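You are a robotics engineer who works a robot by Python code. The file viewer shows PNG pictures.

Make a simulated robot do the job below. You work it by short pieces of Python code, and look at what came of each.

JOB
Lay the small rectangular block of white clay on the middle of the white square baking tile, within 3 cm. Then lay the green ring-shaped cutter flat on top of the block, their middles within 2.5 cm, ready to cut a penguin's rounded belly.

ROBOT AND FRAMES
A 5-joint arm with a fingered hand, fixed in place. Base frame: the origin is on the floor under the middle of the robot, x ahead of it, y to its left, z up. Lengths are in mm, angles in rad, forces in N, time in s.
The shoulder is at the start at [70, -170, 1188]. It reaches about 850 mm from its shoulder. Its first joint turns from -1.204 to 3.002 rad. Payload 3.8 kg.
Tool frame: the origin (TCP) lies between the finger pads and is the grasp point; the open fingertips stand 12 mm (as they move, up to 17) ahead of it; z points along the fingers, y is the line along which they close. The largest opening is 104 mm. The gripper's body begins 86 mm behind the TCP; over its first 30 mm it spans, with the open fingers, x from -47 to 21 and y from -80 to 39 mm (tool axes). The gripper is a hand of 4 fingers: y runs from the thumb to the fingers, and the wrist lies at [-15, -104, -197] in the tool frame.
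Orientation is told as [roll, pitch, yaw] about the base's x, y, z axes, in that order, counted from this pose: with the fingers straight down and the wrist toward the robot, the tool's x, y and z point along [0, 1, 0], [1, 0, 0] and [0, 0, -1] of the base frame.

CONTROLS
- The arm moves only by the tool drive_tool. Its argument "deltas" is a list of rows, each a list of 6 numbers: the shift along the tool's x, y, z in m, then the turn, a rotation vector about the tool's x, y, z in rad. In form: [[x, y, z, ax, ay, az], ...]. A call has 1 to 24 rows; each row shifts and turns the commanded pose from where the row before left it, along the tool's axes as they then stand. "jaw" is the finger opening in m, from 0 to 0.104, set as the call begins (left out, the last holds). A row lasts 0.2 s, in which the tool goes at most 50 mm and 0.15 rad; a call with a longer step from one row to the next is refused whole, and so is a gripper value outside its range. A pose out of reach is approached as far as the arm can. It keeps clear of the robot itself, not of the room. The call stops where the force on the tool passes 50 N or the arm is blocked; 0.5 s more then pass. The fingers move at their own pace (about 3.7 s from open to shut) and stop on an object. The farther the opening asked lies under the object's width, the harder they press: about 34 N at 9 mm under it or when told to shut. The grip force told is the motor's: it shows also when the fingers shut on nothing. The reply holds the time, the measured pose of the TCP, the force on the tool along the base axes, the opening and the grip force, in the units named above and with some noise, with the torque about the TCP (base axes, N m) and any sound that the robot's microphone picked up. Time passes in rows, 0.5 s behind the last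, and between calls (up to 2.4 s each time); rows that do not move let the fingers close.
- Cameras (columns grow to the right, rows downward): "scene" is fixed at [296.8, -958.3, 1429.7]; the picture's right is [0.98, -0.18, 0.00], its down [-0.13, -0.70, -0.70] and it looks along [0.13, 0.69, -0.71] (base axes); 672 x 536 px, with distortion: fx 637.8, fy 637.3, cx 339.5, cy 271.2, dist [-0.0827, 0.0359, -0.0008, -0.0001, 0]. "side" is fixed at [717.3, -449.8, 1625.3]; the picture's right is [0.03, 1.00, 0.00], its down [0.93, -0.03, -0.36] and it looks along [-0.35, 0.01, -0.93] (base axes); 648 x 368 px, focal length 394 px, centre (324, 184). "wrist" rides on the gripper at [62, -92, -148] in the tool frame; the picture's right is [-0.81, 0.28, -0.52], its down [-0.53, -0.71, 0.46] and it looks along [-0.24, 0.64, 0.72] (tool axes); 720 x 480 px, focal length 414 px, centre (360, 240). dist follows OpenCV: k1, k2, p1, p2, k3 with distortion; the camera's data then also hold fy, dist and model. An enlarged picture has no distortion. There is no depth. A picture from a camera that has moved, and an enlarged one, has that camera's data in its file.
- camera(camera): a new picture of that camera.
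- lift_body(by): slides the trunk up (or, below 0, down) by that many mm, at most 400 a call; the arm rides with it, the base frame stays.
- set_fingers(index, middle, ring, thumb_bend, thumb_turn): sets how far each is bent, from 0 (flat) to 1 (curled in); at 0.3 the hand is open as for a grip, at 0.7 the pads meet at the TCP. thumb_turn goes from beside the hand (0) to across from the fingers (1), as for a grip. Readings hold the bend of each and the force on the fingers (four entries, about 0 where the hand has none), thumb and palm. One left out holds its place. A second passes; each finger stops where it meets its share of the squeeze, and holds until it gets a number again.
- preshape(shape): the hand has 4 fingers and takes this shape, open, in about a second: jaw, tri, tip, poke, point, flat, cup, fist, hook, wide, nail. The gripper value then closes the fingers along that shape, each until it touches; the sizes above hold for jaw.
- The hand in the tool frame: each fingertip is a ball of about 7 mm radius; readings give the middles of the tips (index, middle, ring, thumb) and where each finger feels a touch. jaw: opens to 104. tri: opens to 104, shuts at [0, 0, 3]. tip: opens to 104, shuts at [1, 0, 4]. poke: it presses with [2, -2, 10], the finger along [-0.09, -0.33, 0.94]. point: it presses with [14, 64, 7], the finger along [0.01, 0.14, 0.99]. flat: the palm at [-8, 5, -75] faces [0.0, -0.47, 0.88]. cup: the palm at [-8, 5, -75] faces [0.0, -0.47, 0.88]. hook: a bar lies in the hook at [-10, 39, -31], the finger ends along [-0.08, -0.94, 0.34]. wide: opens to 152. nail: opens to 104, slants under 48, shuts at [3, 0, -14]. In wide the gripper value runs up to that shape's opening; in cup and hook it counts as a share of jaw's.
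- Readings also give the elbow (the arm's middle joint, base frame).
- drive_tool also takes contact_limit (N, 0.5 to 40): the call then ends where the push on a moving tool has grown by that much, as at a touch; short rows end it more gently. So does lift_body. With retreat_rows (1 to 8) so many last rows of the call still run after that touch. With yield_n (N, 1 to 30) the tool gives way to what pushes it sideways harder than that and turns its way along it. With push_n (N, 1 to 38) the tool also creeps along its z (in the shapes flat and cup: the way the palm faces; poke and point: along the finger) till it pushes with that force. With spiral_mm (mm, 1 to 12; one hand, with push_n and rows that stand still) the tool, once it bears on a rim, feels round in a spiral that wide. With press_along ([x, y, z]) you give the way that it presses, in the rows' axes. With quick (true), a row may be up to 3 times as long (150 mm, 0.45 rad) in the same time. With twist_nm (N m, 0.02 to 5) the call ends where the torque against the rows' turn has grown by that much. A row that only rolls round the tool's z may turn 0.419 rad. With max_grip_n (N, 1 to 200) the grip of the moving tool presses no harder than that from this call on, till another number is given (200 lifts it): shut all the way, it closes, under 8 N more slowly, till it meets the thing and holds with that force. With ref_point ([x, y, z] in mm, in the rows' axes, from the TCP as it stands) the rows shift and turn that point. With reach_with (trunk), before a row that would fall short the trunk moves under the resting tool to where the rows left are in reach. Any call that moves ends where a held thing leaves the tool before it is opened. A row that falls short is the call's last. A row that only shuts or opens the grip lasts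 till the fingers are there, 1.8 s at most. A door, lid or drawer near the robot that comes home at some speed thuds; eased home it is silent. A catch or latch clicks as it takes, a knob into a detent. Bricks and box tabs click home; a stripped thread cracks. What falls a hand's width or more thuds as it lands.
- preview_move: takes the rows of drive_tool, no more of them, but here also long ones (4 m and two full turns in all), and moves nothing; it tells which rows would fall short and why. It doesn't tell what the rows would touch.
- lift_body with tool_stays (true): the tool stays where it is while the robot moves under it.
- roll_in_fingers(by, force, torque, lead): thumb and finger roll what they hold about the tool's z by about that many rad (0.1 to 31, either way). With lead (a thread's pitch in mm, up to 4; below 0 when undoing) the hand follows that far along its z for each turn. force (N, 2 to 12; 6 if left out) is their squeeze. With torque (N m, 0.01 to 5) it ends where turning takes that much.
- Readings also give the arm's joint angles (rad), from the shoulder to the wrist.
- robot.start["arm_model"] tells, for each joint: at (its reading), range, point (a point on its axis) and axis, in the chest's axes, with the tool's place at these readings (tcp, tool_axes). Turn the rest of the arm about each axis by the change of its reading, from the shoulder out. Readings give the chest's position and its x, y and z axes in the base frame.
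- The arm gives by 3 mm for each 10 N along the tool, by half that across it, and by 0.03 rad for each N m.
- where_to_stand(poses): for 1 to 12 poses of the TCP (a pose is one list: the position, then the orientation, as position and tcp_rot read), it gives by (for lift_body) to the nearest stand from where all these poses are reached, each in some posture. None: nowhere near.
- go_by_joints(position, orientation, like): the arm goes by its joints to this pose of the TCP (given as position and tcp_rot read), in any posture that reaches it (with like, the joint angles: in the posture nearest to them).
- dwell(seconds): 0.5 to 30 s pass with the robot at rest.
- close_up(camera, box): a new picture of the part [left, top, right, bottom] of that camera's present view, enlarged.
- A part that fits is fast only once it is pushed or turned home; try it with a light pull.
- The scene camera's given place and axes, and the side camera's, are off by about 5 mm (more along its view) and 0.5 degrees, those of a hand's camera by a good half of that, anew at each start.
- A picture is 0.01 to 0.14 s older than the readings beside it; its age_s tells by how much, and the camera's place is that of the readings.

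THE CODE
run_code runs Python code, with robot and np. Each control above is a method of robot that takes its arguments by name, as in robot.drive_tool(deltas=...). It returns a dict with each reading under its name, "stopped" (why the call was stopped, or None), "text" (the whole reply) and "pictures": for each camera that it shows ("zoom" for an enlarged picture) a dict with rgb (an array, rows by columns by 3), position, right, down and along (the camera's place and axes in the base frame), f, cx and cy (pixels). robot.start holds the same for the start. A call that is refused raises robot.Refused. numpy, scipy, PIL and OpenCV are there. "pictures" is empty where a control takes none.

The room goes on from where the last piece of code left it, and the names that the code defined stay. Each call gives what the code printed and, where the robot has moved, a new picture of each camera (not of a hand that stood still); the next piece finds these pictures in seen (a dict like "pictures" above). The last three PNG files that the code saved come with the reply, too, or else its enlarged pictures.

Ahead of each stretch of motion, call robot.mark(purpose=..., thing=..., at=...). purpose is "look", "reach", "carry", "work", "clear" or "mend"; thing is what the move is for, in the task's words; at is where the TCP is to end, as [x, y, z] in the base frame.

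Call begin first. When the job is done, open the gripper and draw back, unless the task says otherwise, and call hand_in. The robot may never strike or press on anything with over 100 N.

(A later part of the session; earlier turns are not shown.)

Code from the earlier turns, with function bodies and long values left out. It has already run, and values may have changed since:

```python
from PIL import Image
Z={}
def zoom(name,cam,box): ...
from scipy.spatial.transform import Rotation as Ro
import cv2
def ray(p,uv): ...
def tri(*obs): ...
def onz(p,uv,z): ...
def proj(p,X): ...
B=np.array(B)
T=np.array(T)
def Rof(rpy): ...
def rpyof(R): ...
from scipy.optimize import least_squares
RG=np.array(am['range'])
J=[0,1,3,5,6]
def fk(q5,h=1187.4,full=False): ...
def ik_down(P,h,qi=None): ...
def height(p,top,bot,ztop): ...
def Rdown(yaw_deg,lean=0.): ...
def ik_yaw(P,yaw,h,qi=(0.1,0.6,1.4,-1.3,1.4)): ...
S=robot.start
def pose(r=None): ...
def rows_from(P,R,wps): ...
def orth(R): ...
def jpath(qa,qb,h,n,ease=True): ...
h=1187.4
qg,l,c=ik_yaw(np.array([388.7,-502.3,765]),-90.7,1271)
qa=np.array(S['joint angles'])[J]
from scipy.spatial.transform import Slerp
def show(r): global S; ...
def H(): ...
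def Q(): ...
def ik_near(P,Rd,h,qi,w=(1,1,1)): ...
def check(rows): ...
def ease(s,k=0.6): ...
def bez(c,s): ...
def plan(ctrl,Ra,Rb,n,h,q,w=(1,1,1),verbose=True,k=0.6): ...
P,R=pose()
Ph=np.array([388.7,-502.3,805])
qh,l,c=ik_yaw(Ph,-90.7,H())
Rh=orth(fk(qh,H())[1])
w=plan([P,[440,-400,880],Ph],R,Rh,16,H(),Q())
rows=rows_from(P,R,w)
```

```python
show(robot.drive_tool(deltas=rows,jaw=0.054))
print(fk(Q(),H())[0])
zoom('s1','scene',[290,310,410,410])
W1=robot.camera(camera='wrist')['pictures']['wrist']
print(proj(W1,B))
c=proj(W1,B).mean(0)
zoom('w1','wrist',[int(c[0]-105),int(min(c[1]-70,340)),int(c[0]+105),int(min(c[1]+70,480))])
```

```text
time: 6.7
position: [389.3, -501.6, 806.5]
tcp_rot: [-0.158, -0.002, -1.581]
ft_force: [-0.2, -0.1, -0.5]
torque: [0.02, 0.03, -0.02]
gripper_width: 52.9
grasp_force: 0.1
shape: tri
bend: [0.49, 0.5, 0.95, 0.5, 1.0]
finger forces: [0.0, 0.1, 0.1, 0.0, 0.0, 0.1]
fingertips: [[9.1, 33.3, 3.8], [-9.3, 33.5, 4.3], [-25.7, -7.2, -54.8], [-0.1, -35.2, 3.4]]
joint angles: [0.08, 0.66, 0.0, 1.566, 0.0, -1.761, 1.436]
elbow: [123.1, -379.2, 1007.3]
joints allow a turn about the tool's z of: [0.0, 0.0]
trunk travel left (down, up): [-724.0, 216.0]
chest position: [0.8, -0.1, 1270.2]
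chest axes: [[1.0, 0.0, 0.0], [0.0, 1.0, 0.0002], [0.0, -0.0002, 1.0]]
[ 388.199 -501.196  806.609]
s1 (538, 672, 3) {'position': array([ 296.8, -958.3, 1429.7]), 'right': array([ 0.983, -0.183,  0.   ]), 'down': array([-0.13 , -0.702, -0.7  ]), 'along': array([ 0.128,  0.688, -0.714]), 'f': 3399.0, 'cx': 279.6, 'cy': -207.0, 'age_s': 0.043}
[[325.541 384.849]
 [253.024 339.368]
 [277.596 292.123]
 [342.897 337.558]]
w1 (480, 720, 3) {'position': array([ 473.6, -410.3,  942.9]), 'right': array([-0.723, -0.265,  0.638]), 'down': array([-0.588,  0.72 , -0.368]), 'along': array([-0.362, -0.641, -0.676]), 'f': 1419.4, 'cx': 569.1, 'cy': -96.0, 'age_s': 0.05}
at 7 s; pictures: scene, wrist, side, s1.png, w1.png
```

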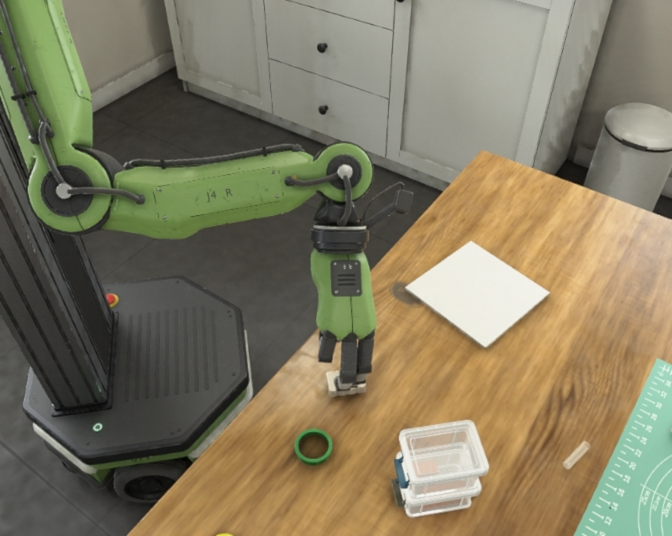

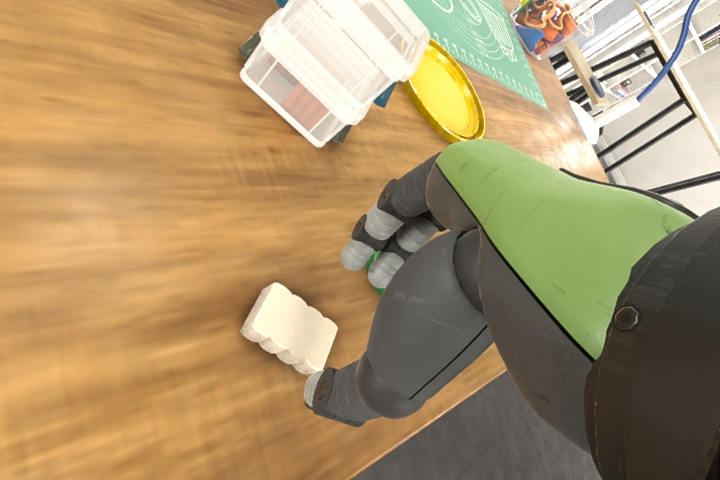

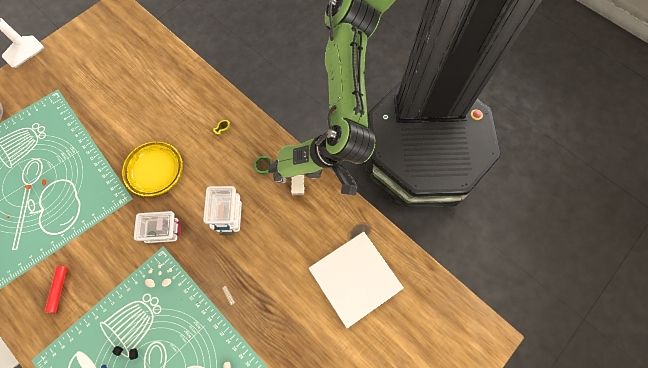

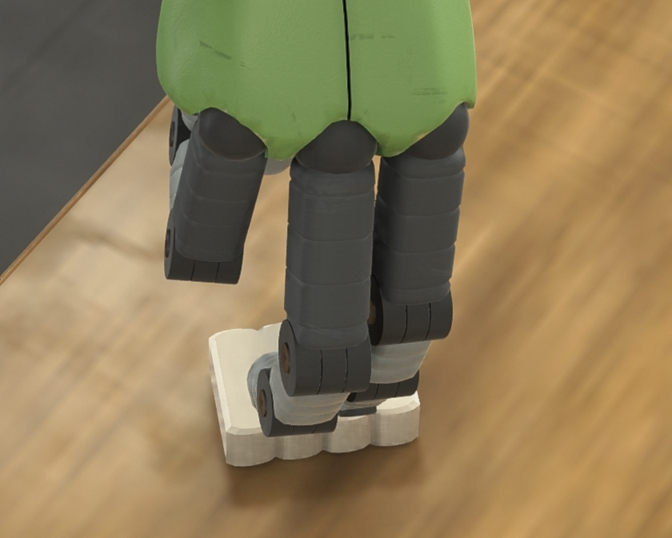

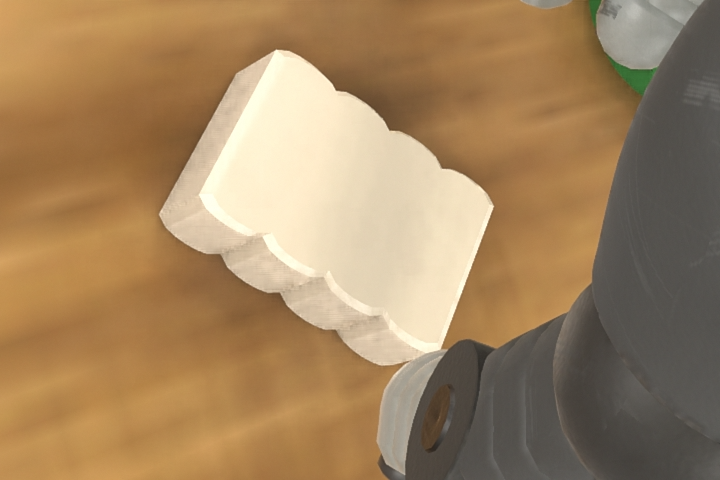

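```python
ws=[(441,349),(199,195),(276,50),(493,206)]
sd=[((294,78),(459,190)),((449,56),(459,298)),((467,135),(387,299)),((307,158),(388,191))]
B3=[]
for (a,b),c in zip(sd,ws):
    X,e=tri((Z['s_br'],a),(Z['d_br'],b),(Z['w1'],c),(Z['w1'],c),(Z['w1'],c),(Z['w1'],c));B3.append(X);print(X,np.array(e[:3]))
print(np.mean(B3,0))
for z in [755,758,761,764]:
    X=np.array([onz(Z['w1'],c,z) for c in ws]);print(z,X.mean(0),[round(np.linalg.norm(X[i]-X[i-1]),1) for i in range(4)],np.degrees(np.arctan2(*(X[1]+X[2]-X[0]-X[3])[[1,0]])))
print('h',height(Z['w1'],(199,195),(159,215),760))
P,R=pose()
for t in S['fingertips']:
    X=P+R@np.array(t);print(X,proj(W1,X),proj(Z['s1'],X))
p=zoom('w2','wrist',[230,220,530,420])
im=p['rgb'].copy()
for t in S['fingertips']:
    X=P+R@np.array(t);u=proj(p,X);rad=7*p['f']/((X-p['position'])@p['along'])
    cv2.circle(im,(int(u[0]),int(u[1])),int(rad),(255,0,0),1)
Image.fromarray(im).save('w2.png')
p=zoom('d2','side',[250,150,340,205])
im=p['rgb'].copy()
for t in S['fingertips']:
    X=P+R@np.array(t);u=proj(p,X);rad=7*p['f']/((X-p['position'])@p['along'])
    cv2.circle(im,(int(u[0]),int(u[1])),int(rad),(255,0,0),1)
Image.fromarray(im).save('d2.png')
```

```text
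[ 370.205 -491.662  763.838] [3.382 5.999 2.222]
[ 415.168 -491.567  765.125] [3.142 4.963 1.751]
[ 414.306 -518.293  763.693] [2.649 3.953 1.506]
[ 369.018 -518.141  762.177] [3.077 4.679 1.904]
[ 392.174 -504.916  763.709]
755 [ 390.063 -510.325  755.   ] [np.float64(26.2), np.float64(46.3), np.float64(26.9), np.float64(46.1)] -0.7857669885134758
758 [ 391.397 -508.728  758.   ] [np.float64(25.8), np.float64(45.5), np.float64(26.5), np.float64(45.4)] -0.7857669885134613
761 [ 392.731 -507.131  761.   ] [np.float64(25.4), np.float64(44.8), np.float64(26.1), np.float64(44.7)] -0.7857669885135925
764 [ 394.064 -505.534  764.   ] [np.float64(25.0), np.float64(44.0), np.float64(25.7), np.float64(43.9)] -0.7857669885135065
h (np.float64(12.700000000000045), np.float64(0.11203777530392581))
[ 397.348 -534.994  801.382] [355.643 254.411] [376.755 377.46 ]
[ 379.098 -535.003  803.784] [385.033 273.622] [295.844 383.825]
[ 372.618 -494.113  864.647] [490.889 320.299] [231.992  69.938]
[ 389.025 -466.402  803.088] [326.162 396.048] [283.035 138.895]
w2 (480, 720, 3) {'position': array([ 473.6, -410.3,  942.9]), 'right': array([-0.723, -0.265,  0.638]), 'down': array([-0.588,  0.72 , -0.368]), 'along': array([-0.362, -0.641, -0.676]), 'f': 993.6, 'cx': 312.0, 'cy': 48.0, 'age_s': 0.05}
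d2 (368, 648, 3) {'position': array([ 717.3, -449.8, 1625.3]), 'right': array([0.03, 1.  , 0.  ]), 'down': array([ 0.934, -0.028, -0.355]), 'along': array([-0.355,  0.011, -0.935]), 'f': 2634.1, 'cx': 518.0, 'cy': 227.5, 'age_s': 0.016}
at 7 s; pictures: w2.png, d2.png
```

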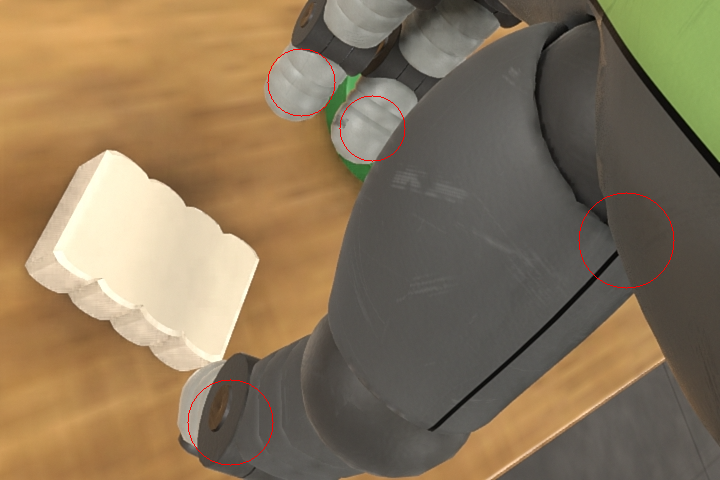

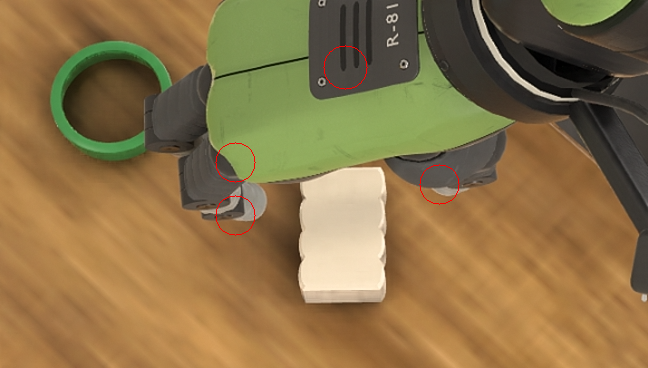

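```python
W0=robot.start['pictures']['wrist']
def crop(p,box,name,k=6):
    im=Image.fromarray(p['rgb']).crop(box);im=im.resize((im.width*k,im.height*k),Image.BICUBIC);im.save(name);return im
a=crop(W0,(440,430,500,480),'tmp.png');b=crop(W0,(240,95,300,145),'tmp.png')
im=Image.new('RGB',(720,300));im.paste(a,(0,0));im.paste(b,(360,0));im.save('tmp.png')
p=zoom('s_tc','scene',[455,130,515,180]);q=zoom('d_tc','side',[490,318,560,358])
im=Image.new('RGB',(672+648,538));im.paste(Image.fromarray(p['rgb']),(0,0));im.paste(Image.fromarray(q['rgb']),(672,0))
import os;os.remove('s_tc.png');os.remove('d_tc.png');im.save('tc.png')
p=Z['s_hand'];im=p['rgb'].copy();P0,R0s=pose(robot.start)
for t in robot.start['fingertips']:
    X=P0+R0s@np.array(t);u=proj(p,X);rad=7*p['f']/((X-p['position'])@p['along'])
    cv2.circle(im,(int(u[0]),int(u[1])),int(rad),(255,0,0),1)
Image.fromarray(im).save('sh.png')
```

```text
s_tc (538, 672, 3) {'position': array([ 296.8, -958.3, 1429.7]), 'right': array([ 0.983, -0.183,  0.   ]), 'down': array([-0.13 , -0.702, -0.7  ]), 'along': array([ 0.128,  0.688, -0.714]), 'f': 6719.5, 'cx': -1208.2, 'cy': 1502.7, 'age_s': 0.043}
d_tc (368, 648, 3) {'position': array([ 717.3, -449.8, 1625.3]), 'right': array([0.03, 1.  , 0.  ]), 'down': array([ 0.934, -0.028, -0.355]), 'along': array([-0.355,  0.011, -0.935]), 'f': 3621.9, 'cx': -1525.2, 'cy': -1232.8, 'age_s': 0.016}
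at 7 s; pictures: tmp.png, tc.png, sh.png
```

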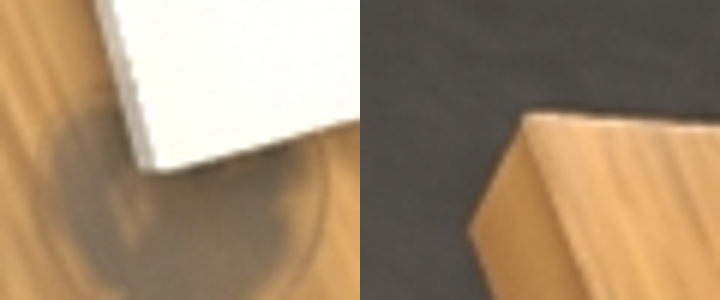

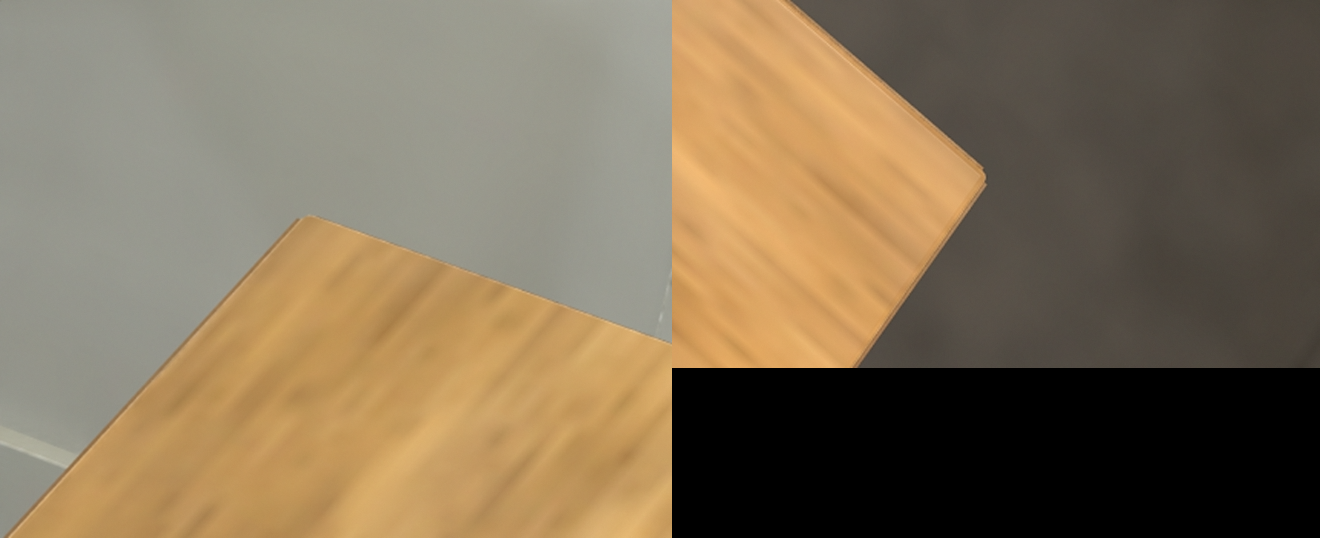

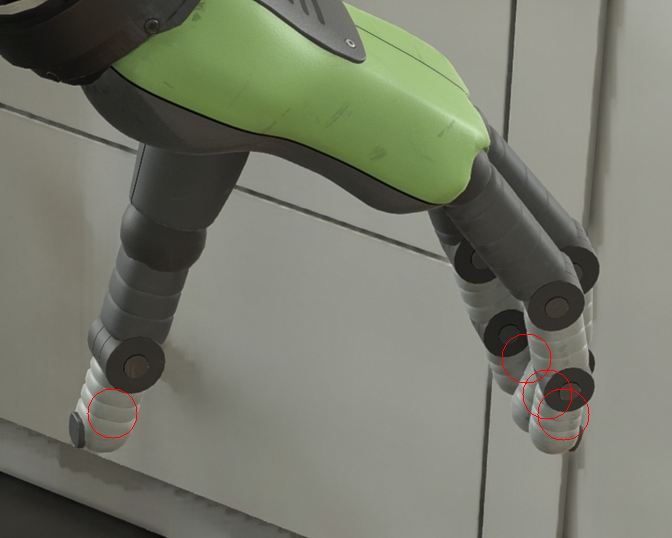

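```python
def corr(p,x):
    A=np.array([p['right'],p['down'],p['along']]).T
    q=dict(p);A2=A@Ro.from_rotvec(x[3:]).as_matrix()
    q['position']=p['position']+A@x[:3];q['right'],q['down'],q['along']=A2.T;return q
CI={'s':0,'d':1,'w':2}
obs=[];pts={};fixed=[]
for i,((a,b),c) in enumerate(zip(sd,ws)):
    pts['b%d'%i]=B[i];obs+=[('b%d'%i,'s',Z['s_br'],a,2.5),('b%d'%i,'d',Z['d_br'],b,2.5),('b%d'%i,'w',Z['w1'],c,4)]
for i,(a,b) in enumerate([((46,248),(351,23)),((306,64),(483,210)),((623,268),(294,345)),((366,486),(165,144))]):
    pts['t%d'%i]=T[i];obs+=[('t%d'%i,'s',Z['s_tile'],a,2),('t%d'%i,'d',Z['d_tile'],b,1.2)]
obs+=[('t0','w',W0,(440+158/6,430+172/6),1)]
pts['c']=np.array([738,-37,747.]);obs+=[('c','w',W0,(240+165/6,95+114/6),1),('c','s',Z['s_tc'],(305,213),5),('c','d',Z['d_tc'],(988-672,176),4)]
P1,R1=pose();ft1=[P1+R1@np.array(t) for t in S['fingertips']];ft0=[P0+R0s@np.array(t) for t in robot.start['fingertips']]
fixed+=[(ft0[3],'s',Z['s_hand'],(103,427),4),(ft0[2],'s',Z['s_hand'],(554,429),4),(ft0[1],'s',Z['s_hand'],(537,409),4),(ft0[2],'d',Z['d_hand'],(172,318),4),
        (ft1[0],'d',Z['d2'],(246,202),3),(ft1[0],'w',Z['w2'],(298,87),3),(ft1[1],'w',Z['w2'],(366,130),3)]
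def BA():
    global CX,PX
    names=list(pts)
    def f(x):
        cx=x[:18].reshape(3,6);X=dict(zip(names,x[18:].reshape(-1,3)));r=[]
        for n,c,p,uv,sg in obs:r+=list((proj(corr(p,cx[CI[c]]),X[n])-uv)/sg)
        for Y,c,p,uv,sg in fixed:r+=list((proj(corr(p,cx[CI[c]]),Y)-uv)/sg)
        for i,k in enumerate([1,1,.55]):r+=list(cx[i]/(k*np.array([3.5,3.5,6,.006,.006,.006])))
        for g in 'bt':
            z=np.array([X[g+str(i)][2] for i in range(4)]);r+=list((z-z.mean())/.2)
        r+=[(X['b0'][2]-13.3-X['c'][2])/1,(X['t0'][2]-5-X['c'][2])/1]
        return np.array(r)
    x0=np.r_[np.zeros(18),np.concatenate([pts[n] for n in names])]
    r=least_squares(f,x0,x_scale='jac');sdv=np.sqrt(np.diag(np.linalg.inv(r.jac.T@r.jac)))
    CX=r.x[:18].reshape(3,6);PX=dict(zip(names,r.x[18:].reshape(-1,3)))
    print('cost',r.cost,len(r.fun));print(CX)
    for n,s in zip(names,sdv[18:].reshape(-1,3)):print(n,PX[n],s)
BA()
def C(p,c):return corr(p,CX[CI[c]])
print('block',np.mean([PX['b%d'%i] for i in range(4)],0),'tile',np.mean([PX['t%d'%i] for i in range(4)],0))
print('ring',tri((C(Z['s_br'],'s'),(236,403.5)),(C(Z['d_br'],'d'),(218.5,127.5))))
```

```text
cost 12.27278065300862 90
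[[ 4.611  1.505 -3.356  0.004 -0.002 -0.004]
 [-0.936  0.425 -5.448 -0.004 -0.002 -0.004]
 [ 0.596 -0.461 -7.405  0.002  0.003 -0.003]]
b0 [ 370.922 -491.135  764.216] [0.799 0.733 1.236]
b1 [ 416.438 -491.379  764.233] [0.665 0.743 1.247]
b2 [ 415.939 -518.567  764.185] [0.687 0.825 1.244]
b3 [ 370.236 -518.057  764.168] [0.814 0.81  1.243]
t0 [ 509.369 -354.948  754.839] [0.648 0.762 1.171]
t1 [ 635.483 -277.246  754.907] [0.904 0.942 1.193]
t2 [ 714.301 -403.22   754.905] [1.03  1.031 1.194]
t3 [ 587.971 -482.174  754.894] [0.798 0.998 1.193]
c [740.789 -35.206 750.299] [1.339 1.267 1.246]
block [ 393.384 -504.785  764.201] tile [ 611.781 -379.397  754.886]
ring (array([ 339.162, -587.853,  760.219]), [np.float64(0.18773230865561938), np.float64(0.18773230865563556)])
at 7 s; pictures: none, as the robot has not moved
```

```python
P,R=pose()
Pg=np.array([393.2,-504.9,763.3])
qg,l,c=ik_yaw(Pg,-90.6,H());print(qg,l,c)
Rg=orth(fk(qg,H())[1])
w=plan([P,[393.2,-504.9,780],Pg],R,Rg,8,H(),Q(),w=(3,0.3,3))
rows=rows_from(P,R,w);check(rows)
pv=robot.preview_move(deltas=rows)['text'];print(pv)
if pv.startswith('every'):
    robot.mark(purpose='reach',thing='block of white clay',at=list(Pg))
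    show(robot.drive_tool(deltas=rows,contact_limit=4))
    zoom('s2','scene',[300,340,400,420]);zoom('w3','wrist',[230,220,530,420])
```

```text
[-0.012  0.646  1.52  -1.51   1.592] [-0.     0.514  0.   ] 0.0
[ 389.9 -502.1  802.5] [ -8.1  -0.1 -90.6] [ 0.075  0.658  1.558 -1.737  1.447]
[ 390.7 -502.8  796.6] [ -7.1  -0.1 -90.6] [ 0.066  0.655  1.549 -1.706  1.464]
[ 391.5 -503.5  789.6] [ -5.8  -0.1 -90.6] [ 0.054  0.652  1.54  -1.67   1.485]
[ 392.2 -504.1  782.4] [ -4.4  -0.1 -90.6] [ 0.04   0.65   1.532 -1.63   1.509]
[ 392.7 -504.5  775.8] [ -2.9  -0.  -90.6] [ 0.025  0.648  1.525 -1.591  1.534]
[ 393.1 -504.8  770.1] [ -1.5  -0.  -90.6] [ 0.01   0.646  1.522 -1.556  1.558]
[ 393.2 -504.9  765.9] [ -0.3  -0.  -90.6] [-0.003  0.646  1.52  -1.528  1.578]
[ 393.2 -504.9  763.3] [  0.5  -0.  -90.6] [-0.012  0.646  1.52  -1.51   1.592]
rows 8 max step 7.232687904354497 0.025925664614419402
every row is in reach
fingertips at the last pose, as now bent (base frame): [[401.0, -539.0, 759.0], [383.0, -539.0, 758.0], [367.0, -498.0, 817.0], [393.0, -470.0, 760.0]]
time: 9.1
position: [392.6, -504.7, 762.3]
tcp_rot: [0.008, 0.001, -1.581]
ft_force: [0.0, -0.1, 0.1]
torque: [0.01, 0.01, -0.05]
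gripper_width: 52.9
grasp_force: 0.1
shape: tri
bend: [0.49, 0.5, 0.95, 0.5, 1.0]
finger forces: [0.1, 0.1, 0.1, 0.0, 0.1, 0.1]
fingertips: [[9.1, 33.3, 3.8], [-9.3, 33.5, 4.3], [-25.7, -7.2, -54.8], [-0.1, -35.2, 3.4]]
joint angles: [-0.014, 0.646, 0.0, 1.518, 0.0, -1.508, 1.595]
elbow: [97.2, -372.9, 998.9]
joints allow a turn about the tool's z of: [0.0, 0.0]
trunk travel left (down, up): [-724.0, 216.0]
chest position: [0.7, -0.1, 1270.2]
chest axes: [[1.0, 0.0, 0.0001], [0.0, 1.0, 0.0003], [-0.0001, -0.0003, 1.0]]
s2 (538, 672, 3) {'position': array([ 296.8, -958.3, 1429.7]), 'right': array([ 0.983, -0.183,  0.   ]), 'down': array([-0.13 , -0.702, -0.7  ]), 'along': array([ 0.128,  0.688, -0.714]), 'f': 4241.7, 'cx': 265.3, 'cy': -458.7, 'age_s': 0.016}
w3 (480, 720, 3) {'position': array([ 452.8, -415. ,  911.1]), 'right': array([-0.82 , -0.263,  0.509]), 'down': array([-0.517,  0.721, -0.462]), 'along': array([-0.246, -0.642, -0.727]), 'f': 993.6, 'cx': 312.0, 'cy': 48.0, 'age_s': 0.023}
at 9 s; pictures: scene, wrist, side, s2.png, w3.png
```

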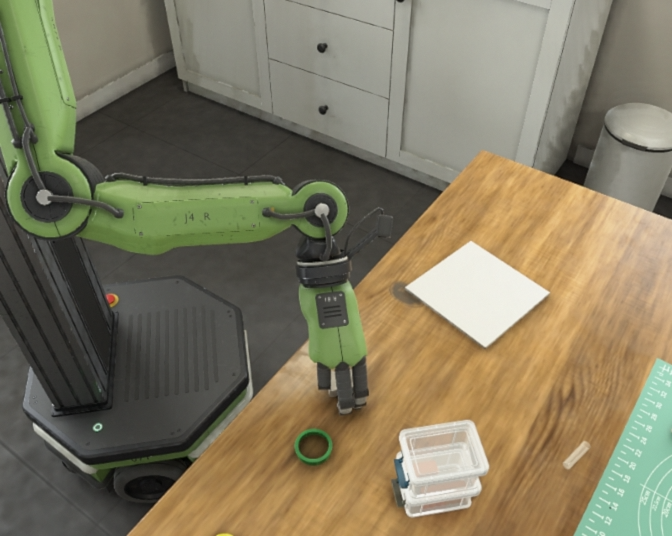

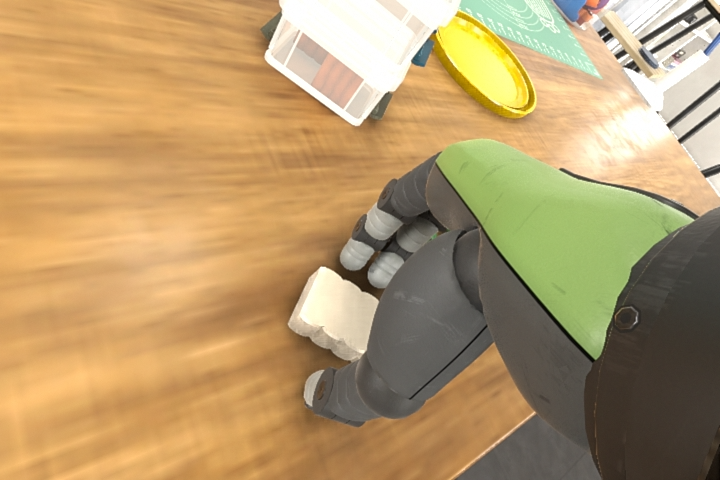

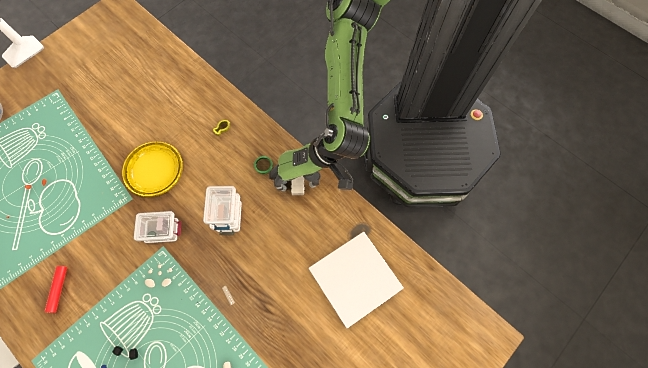

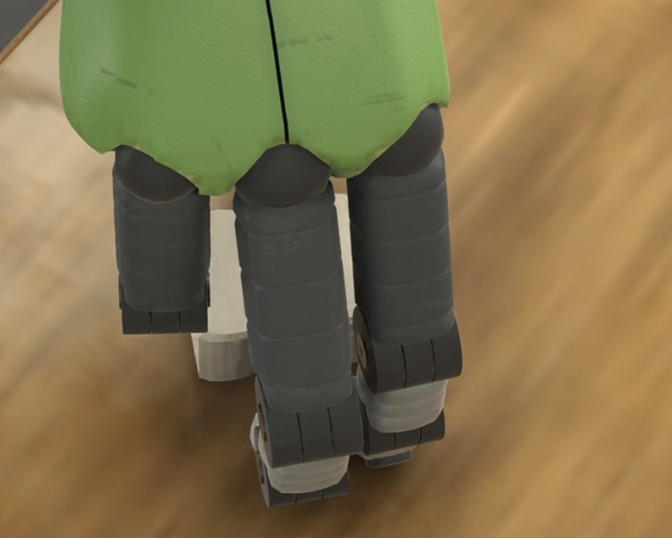

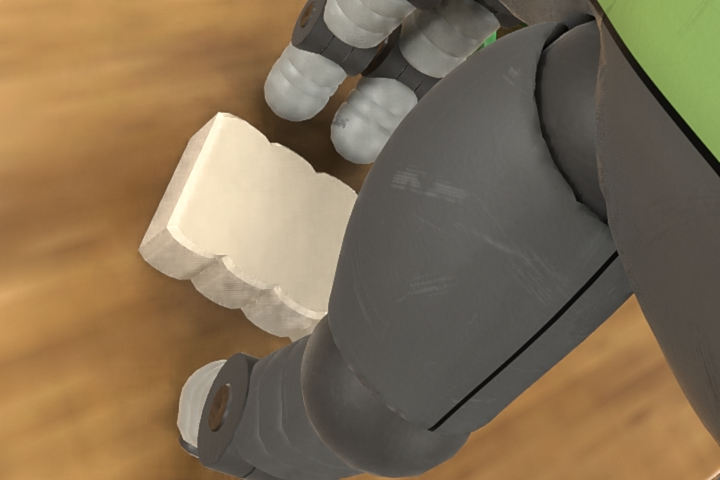

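```python
obs+=[('b1','w',Z['w3'],(166,229),3),('b2','w',Z['w3'],(220,112),3)]
BA()
if PX['b1'][2]>761.8:
    show(robot.drive_tool(deltas=[[0,0,0,0,0,0]],jaw=0.0,max_grip_n=9))
    zoom('w4','wrist',[230,220,530,420])
```

```text
cost 14.67085854924798 94
[[ 4.49   1.408 -2.909  0.004 -0.001 -0.004]
 [-0.76   0.55  -5.366 -0.004 -0.002 -0.004]
 [ 0.295 -0.225 -6.916  0.002  0.004 -0.003]]
b0 [ 371.021 -491.109  764.722] [0.779 0.729 1.169]
b1 [ 416.333 -491.693  764.778] [0.584 0.706 1.176]
b2 [ 415.748 -518.776  764.727] [0.601 0.801 1.171]
b3 [ 370.308 -517.992  764.676] [0.794 0.805 1.175]
t0 [ 509.379 -354.981  755.136] [0.644 0.758 1.142]
t1 [ 635.36  -277.42   755.206] [0.901 0.935 1.164]
t2 [ 714.111 -403.322  755.204] [1.024 1.019 1.165]
t3 [ 587.839 -482.216  755.194] [0.79  0.987 1.164]
c [740.603 -35.657 750.687] [1.33  1.245 1.206]
time: 11.6
position: [392.1, -504.6, 761.6]
tcp_rot: [0.008, 0.001, -1.581]
ft_force: [0.1, 0.0, 2.7]
mean force: [-0.04, -0.55, 0.95]
torque: [-0.01, -0.02, 0.0]
gripper_width: 18.7
grasp_force: 8.8
shape: tri
bend: [0.62, 0.62, 0.98, 0.63, 1.0]
finger forces: [0.0, 0.0, 0.1, 0.0, 0.1, 0.1]
fingertips: [[9.1, 16.3, 4.3], [-8.7, 18.1, 4.1], [-24.6, -6.8, -60.4], [0.4, -18.0, 2.5]]
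joint angles: [-0.014, 0.644, 0.0, 1.52, 0.0, -1.511, 1.595]
elbow: [97.2, -372.9, 998.9]
joints allow a turn about the tool's z of: [0.0, 0.0]
trunk travel left (down, up): [-724.0, 216.0]
chest position: [0.6, 0.3, 1270.2]
chest axes: [[1.0, 0.0001, 0.0001], [-0.0001, 1.0, -0.0001], [-0.0001, 0.0001, 1.0]]
w4 (480, 720, 3) {'position': array([ 453.6, -414.4,  909.6]), 'right': array([-0.818, -0.265,  0.511]), 'down': array([-0.52 ,  0.72 , -0.459]), 'along': array([-0.246, -0.641, -0.727]), 'f': 993.6, 'cx': 312.0, 'cy': 48.0, 'age_s': 0.019}
at 12 s; pictures: scene, wrist, side, w4.png
```

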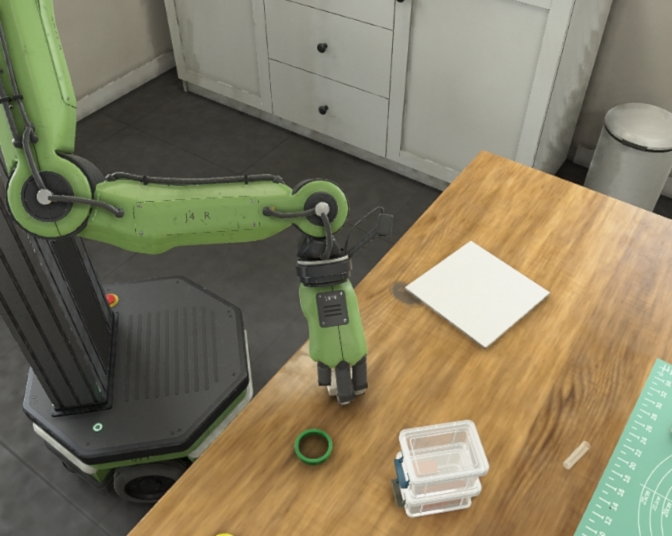

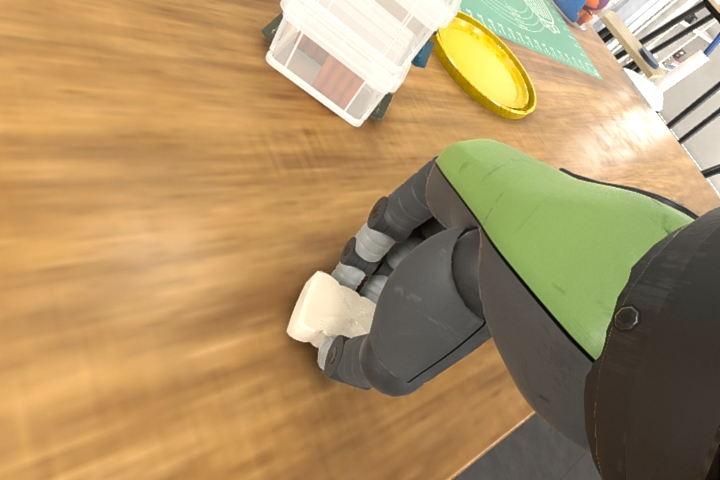

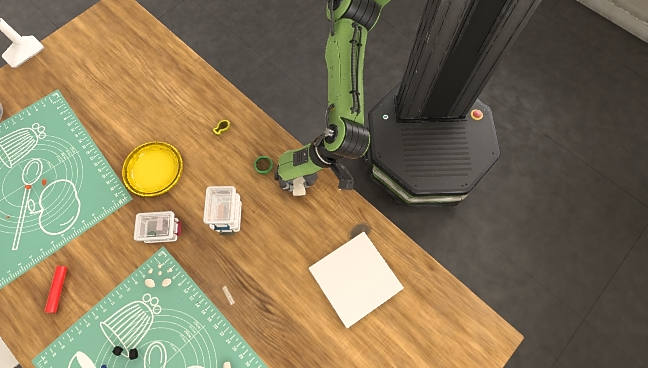

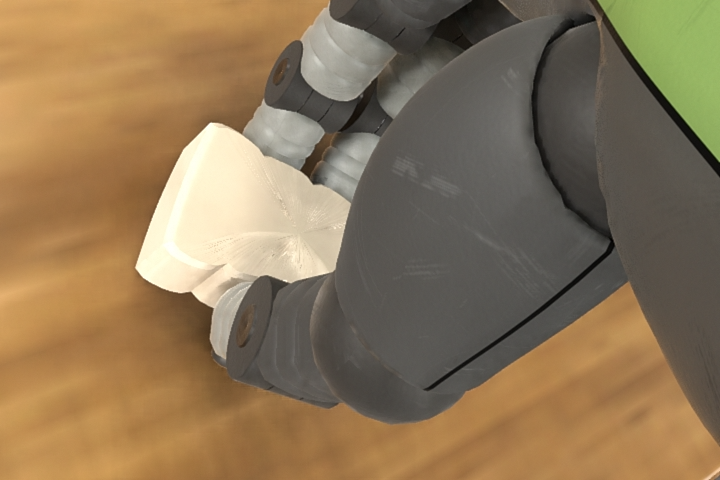

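```python
r=robot.camera(camera='wrist');print(r['text'])
zoom('w5','wrist',[270,255,420,355]);zoom('d5','side',[265,165,335,205]);zoom('s5','scene',[300,340,400,420])
```

```text
taken
w5 (480, 720, 3) {'position': array([ 453.6, -414.4,  909.6]), 'right': array([-0.818, -0.265,  0.511]), 'down': array([-0.52 ,  0.72 , -0.459]), 'along': array([-0.246, -0.641, -0.727]), 'f': 1987.2, 'cx': 432.0, 'cy': -72.0, 'age_s': 0.019}
d5 (368, 648, 3) {'position': array([ 717.3, -449.8, 1625.3]), 'right': array([0.03, 1.  , 0.  ]), 'down': array([ 0.934, -0.028, -0.355]), 'along': array([-0.355,  0.011, -0.935]), 'f': 3621.9, 'cx': 544.8, 'cy': 174.8, 'age_s': 0.019}
s5 (538, 672, 3) {'position': array([ 296.8, -958.3, 1429.7]), 'right': array([ 0.983, -0.183,  0.   ]), 'down': array([-0.13 , -0.702, -0.7  ]), 'along': array([ 0.128,  0.688, -0.714]), 'f': 4241.7, 'cx': 265.3, 'cy': -458.7, 'age_s': 0.046}
at 12 s; pictures: w5.png, d5.png, s5.png
```

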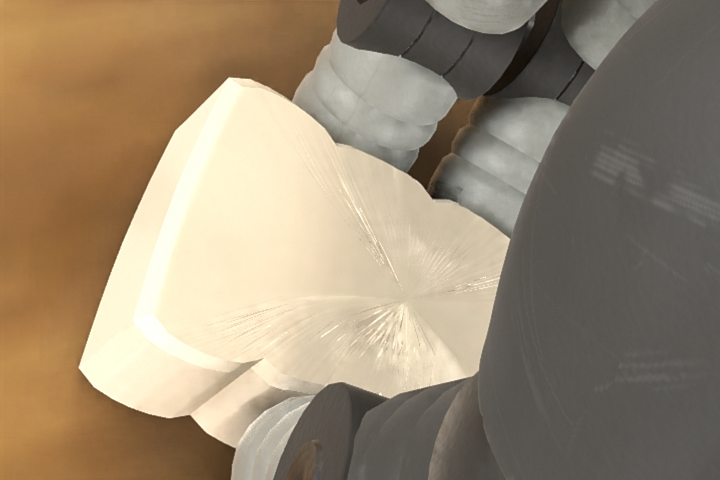

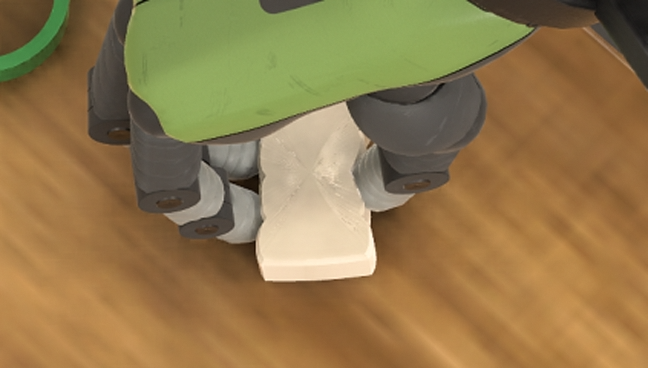

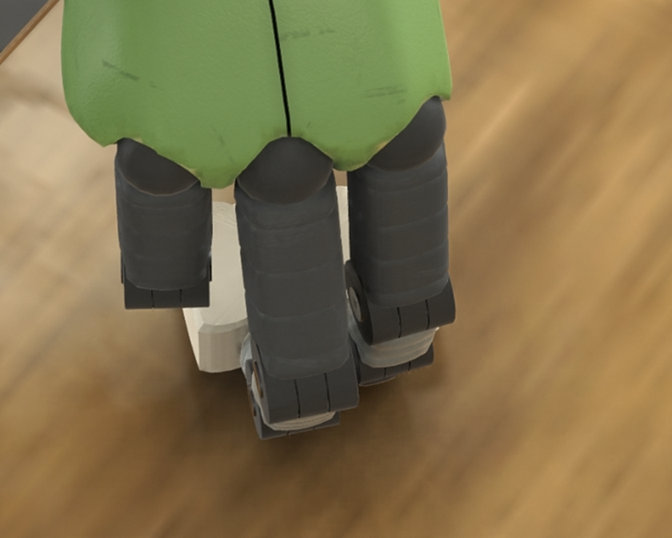

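```python
P,R=pose();Pgrasp,Rgrasp=P.copy(),R.copy()
TC=np.mean([PX['t%d'%i] for i in range(4)],0);print(TC)
Pl=P+[3,2,24]
ql,l,c=ik_yaw(Pl,-89,H());Rl=orth(fk(ql,H())[1])
w=plan([P,P+[0,0,14],Pl],R,Rl,5,H(),Q(),w=(3,0.3,3))
rows=rows_from(P,R,w);check(rows)
pv=robot.preview_move(deltas=rows)['text'];print(pv)
if pv.startswith('every'):
    robot.mark(purpose='carry',thing='block of white clay',at=[float(TC[0]),float(TC[1]),766.0])
    show(robot.drive_tool(deltas=rows,jaw=0.014,max_grip_n=4))
    zoom('w6','wrist',[230,220,530,420]);zoom('d6','side',[265,165,335,205])
```

```text
[ 611.672 -379.485  755.185]
[ 392.2 -504.6  765.5] [ -0.7   0.  -90.4] [-0.003  0.645  1.52  -1.531  1.571]
[ 392.5 -504.3  771.4] [ -2.2  -0.  -90. ] [ 0.013  0.646  1.524 -1.565  1.54 ]
[ 393.3 -503.8  777.6] [ -3.5  -0.  -89.6] [ 0.027  0.648  1.53  -1.596  1.512]
[ 394.3 -503.1  782.7] [ -4.4  -0.  -89.2] [ 0.038  0.649  1.536 -1.619  1.491]
[ 395.1 -502.6  785.6] [ -4.8  -0.  -89. ] [ 0.043  0.65   1.54  -1.631  1.48 ]
rows 5 max step 6.251784585801217 0.027689028643956518
every row is in reach
fingertips at the last pose, as now bent (base frame): [[404.0, -520.0, 782.0], [386.0, -521.0, 783.0], [375.0, -496.0, 848.0], [395.0, -485.0, 784.0]]
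time: 13.1
position: [394.8, -503.3, 786.8]
tcp_rot: [-0.079, -0.002, -1.553]
ft_force: [-0.4, -0.4, -0.6]
torque: [-0.01, -0.03, 0.01]
gripper_width: 17.1
grasp_force: 4.3
shape: tri
bend: [0.62, 0.62, 1.0, 0.64, 1.0]
finger forces: [0.0, 0.0, 0.0, 0.0, 0.0, 0.0]
fingertips: [[8.7, 16.5, 4.6], [-7.6, 17.4, 3.4], [-24.7, -4.9, -63.6], [0.7, -19.0, 3.5]]
joint angles: [0.04, 0.653, 0.0, 1.543, 0.0, -1.628, 1.484]
elbow: [111.6, -375.1, 1003.8]
joints allow a turn about the tool's z of: [0.0, 0.0]
trunk travel left (down, up): [-724.0, 216.0]
chest position: [0.8, -0.2, 1270.2]
chest axes: [[1.0, 0.0, 0.0], [0.0, 1.0, 0.0003], [0.0, -0.0003, 1.0]]
w6 (480, 720, 3) {'position': array([ 466.4, -409.9,  927.6]), 'right': array([-0.763, -0.287,  0.579]), 'down': array([-0.579,  0.703, -0.413]), 'along': array([-0.288, -0.65 , -0.703]), 'f': 993.6, 'cx': 312.0, 'cy': 48.0, 'age_s': 0.017}
d6 (368, 648, 3) {'position': array([ 717.3, -449.8, 1625.3]), 'right': array([0.03, 1.  , 0.  ]), 'down': array([ 0.934, -0.028, -0.355]), 'along': array([-0.355,  0.011, -0.935]), 'f': 3621.9, 'cx': 544.8, 'cy': 174.8, 'age_s': 0.017}
at 13 s; pictures: scene, wrist, side, w6.png, d6.png
```

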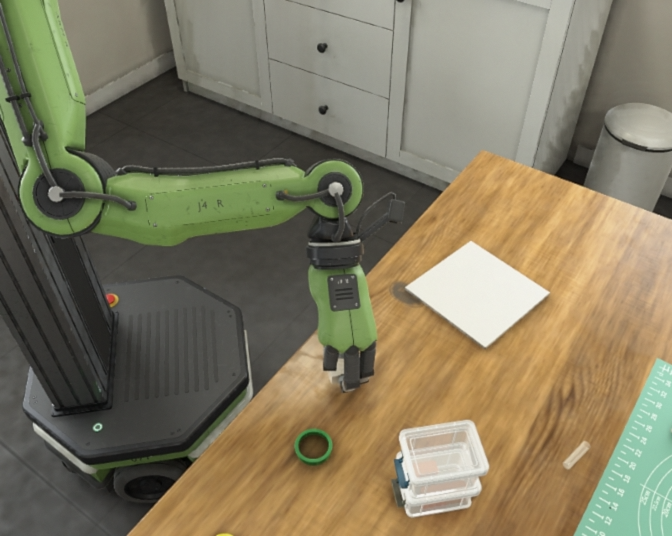

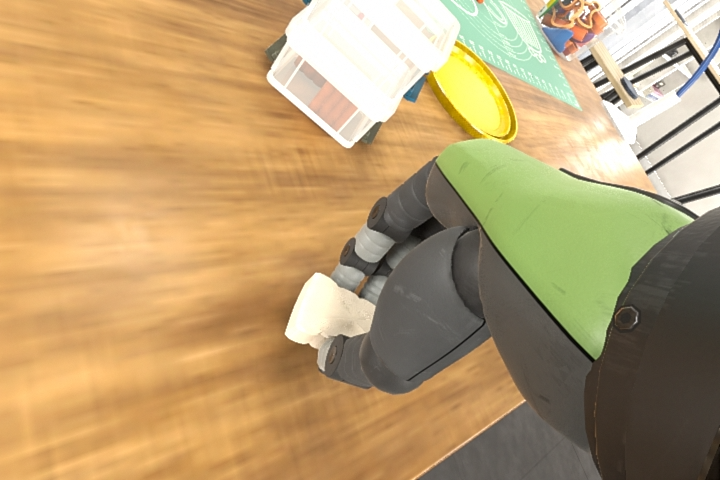

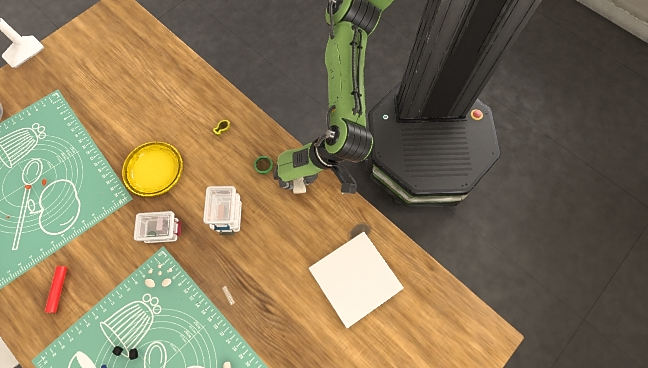

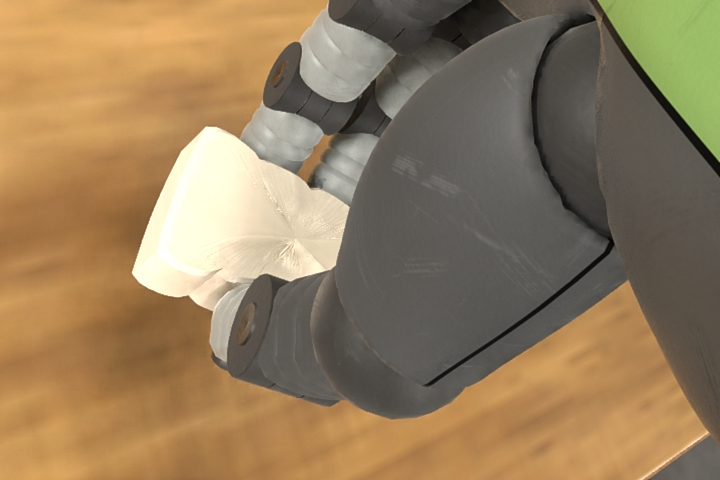

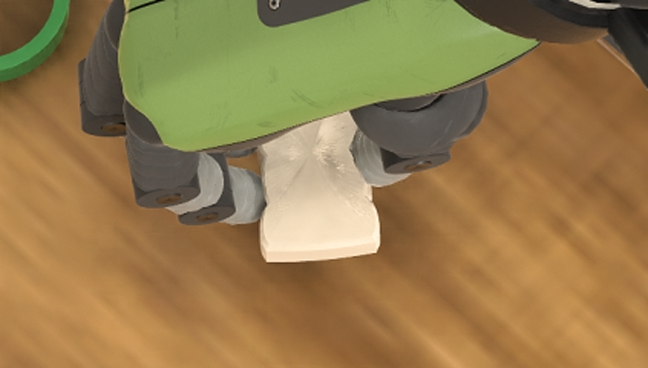

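```python
P,R=pose()
Pp=np.array([TC[0]-0.5,TC[1]-1,766.3])
Pa=Pp+[0,0,9]
qa,rp,c=ik_down(Pa,H());Ra=orth(fk(qa,H())[1])
w=plan([P,P+[25,15,25],Pa+[-15,-8,45],Pa],R,Ra,15,H(),Q(),w=(1,1,0.3),k=0.85)
rows=rows_from(P,R,w);check(rows)
pv=robot.preview_move(deltas=rows)['text'];print(pv)
if pv.startswith('every'):
    show(robot.drive_tool(deltas=rows))
    if not S['stopped']:
        P,R=pose()
        qp,rp,c=ik_down(Pp,H());Rp=orth(fk(qp,H())[1])
        w=plan([P,Pp],R,Rp,5,H(),Q(),w=(1,1,0.05))
        show(robot.drive_tool(deltas=rows_from(P,R,w),contact_limit=2.5))
    zoom('w7','wrist',[230,220,530,420]);zoom('s7','scene',[425,250,535,338])
```

```text
[ 396.6 -502.3  788.3] [ -4.5  -0.2 -88.2] [ 0.038  0.654  1.553 -1.627  1.475]
[ 401.  -499.6  791.2] [ -4.3  -0.2 -86.1] [ 0.038  0.654  1.567 -1.616  1.448]
[ 409.5 -494.7  794.9] [ -4.1  -0.1 -82.9] [ 0.043  0.65   1.581 -1.597  1.403]
[ 423.1 -486.9  799. ] [ -3.7   0.3 -78.4] [ 0.059  0.638  1.591 -1.568  1.335]
[ 442.1 -476.   802.7] [ -3.2   0.8 -72.8] [ 0.087  0.617  1.589 -1.527  1.244]
[ 465.8 -462.5  805.6] [ -2.5   1.2 -66.3] [ 0.128  0.585  1.572 -1.475  1.133]
[ 492.8 -447.2  807.2] [ -1.9   1.5 -59.6] [ 0.181  0.544  1.535 -1.414  1.012]
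[ 520.6 -431.4  807. ] [ -1.2   1.5 -53.2] [ 0.24   0.499  1.48  -1.349  0.892]
[ 547.  -416.5  804.8] [ -0.7   1.4 -47.5] [ 0.299  0.455  1.411 -1.281  0.785]
[ 569.8 -403.6  800.8] [ -0.4   1.1 -42.8] [ 0.351  0.417  1.336 -1.215  0.696]
[ 587.5 -393.7  795.3] [ -0.1   0.8 -39.3] [ 0.394  0.387  1.263 -1.153  0.628]
[ 599.6 -386.9  789.1] [ -0.    0.6 -36.8] [ 0.424  0.366  1.202 -1.099  0.58 ]
[ 606.7 -383.   783. ] [  0.    0.3 -35.1] [ 0.442  0.353  1.155 -1.056  0.55 ]
[ 610.  -381.1  778. ] [  0.    0.1 -34.2] [ 0.451  0.346  1.126 -1.026  0.534]
[ 611.2 -380.5  775.3] [ -0.    0.  -33.8] [ 0.453  0.343  1.112 -1.012  0.526]
rows 15 max step 32.047673995334605 0.1179648587420447
every row is in reach
fingertips at the last pose, as now bent (base frame): [[630.0, -382.0, 771.0], [622.0, -397.0, 771.0], [594.0, -399.0, 838.0], [596.0, -370.0, 771.0]]
time: 16.5
position: [612.3, -380.9, 772.8]
tcp_rot: [0.0, 0.007, -0.593]
ft_force: [-0.2, -0.1, -0.2]
torque: [0.0, -0.02, -0.01]
gripper_width: 16.6
grasp_force: 4.2
shape: tri
bend: [0.62, 0.62, 1.0, 0.63, 1.0]
finger forces: [0.0, 0.0, 0.0, 0.1, 0.0, 0.0]
fingertips: [[8.7, 16.5, 4.6], [-7.6, 17.4, 3.4], [-24.7, -4.9, -63.6], [0.7, -19.0, 3.5]]
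joint angles: [0.461, 0.342, 0.0, 1.098, 0.0, -1.011, 0.527]
elbow: [237.4, -283.4, 997.6]
joints allow a turn about the tool's z of: [0.0, 0.0]
trunk travel left (down, up): [-724.0, 216.0]
chest position: [0.8, -0.1, 1270.2]
chest axes: [[1.0, 0.0, 0.0], [0.0, 1.0, 0.0003], [0.0, -0.0003, 1.0]]
[ 612.1 -380.8  771.9] [  0.    0.3 -33.9] [ 0.463  0.341  1.087 -1.002  0.524]
[ 611.9 -380.7  770.4] [  0.    0.3 -33.7] [ 0.461  0.34   1.084 -0.995  0.523]
[ 611.6 -380.6  768.7] [  0.    0.1 -33.6] [ 0.459  0.339  1.081 -0.987  0.521]
[ 611.3 -380.5  767.2] [  0.    0.1 -33.4] [ 0.457  0.339  1.078 -0.981  0.52 ]
[ 611.2 -380.5  766.3] [  0.    0.  -33.3] [ 0.456  0.339  1.076 -0.976  0.519]
time: 17.7
position: [608.8, -379.9, 770.0]
tcp_rot: [0.003, -0.006, -0.587]
ft_force: [1.4, -0.4, 0.5]
torque: [-0.04, -0.04, -0.01]
gripper_width: 16.6
grasp_force: 4.1
shape: tri
bend: [0.62, 0.62, 1.0, 0.63, 1.0]
finger forces: [0.0, 0.0, 0.1, 0.0, 0.1, 0.0]
fingertips: [[8.7, 16.5, 4.6], [-7.6, 17.4, 3.4], [-24.7, -4.9, -63.6], [0.2, -20.1, 3.0]]
joint angles: [0.449, 0.34, 0.0, 1.096, 0.0, -0.986, 0.527]
elbow: [236.2, -282.2, 993.3]
joints allow a turn about the tool's z of: [0.0, 0.0]
trunk travel left (down, up): [-724.0, 216.0]
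chest position: [0.8, -0.0, 1270.2]
chest axes: [[1.0, 0.0, 0.0], [0.0, 1.0, 0.0002], [0.0, -0.0002, 1.0]]
w7 (480, 720, 3) {'position': array([ 568. , -279.3,  916.4]), 'right': array([-0.22 , -0.828,  0.516]), 'down': array([-0.887, -0.051, -0.46 ]), 'along': array([ 0.407, -0.558, -0.723]), 'f': 993.6, 'cx': 312.0, 'cy': 48.0, 'age_s': 0.034}
s7 (538, 672, 3) {'position': array([ 296.8, -958.3, 1429.7]), 'right': array([ 0.983, -0.183,  0.   ]), 'down': array([-0.13 , -0.702, -0.7  ]), 'along': array([ 0.128,  0.688, -0.714]), 'f': 3841.5, 'cx': -515.9, 'cy': 129.7, 'age_s': 0.027}
at 18 s; pictures: scene, wrist, side, w7.png, s7.png
```

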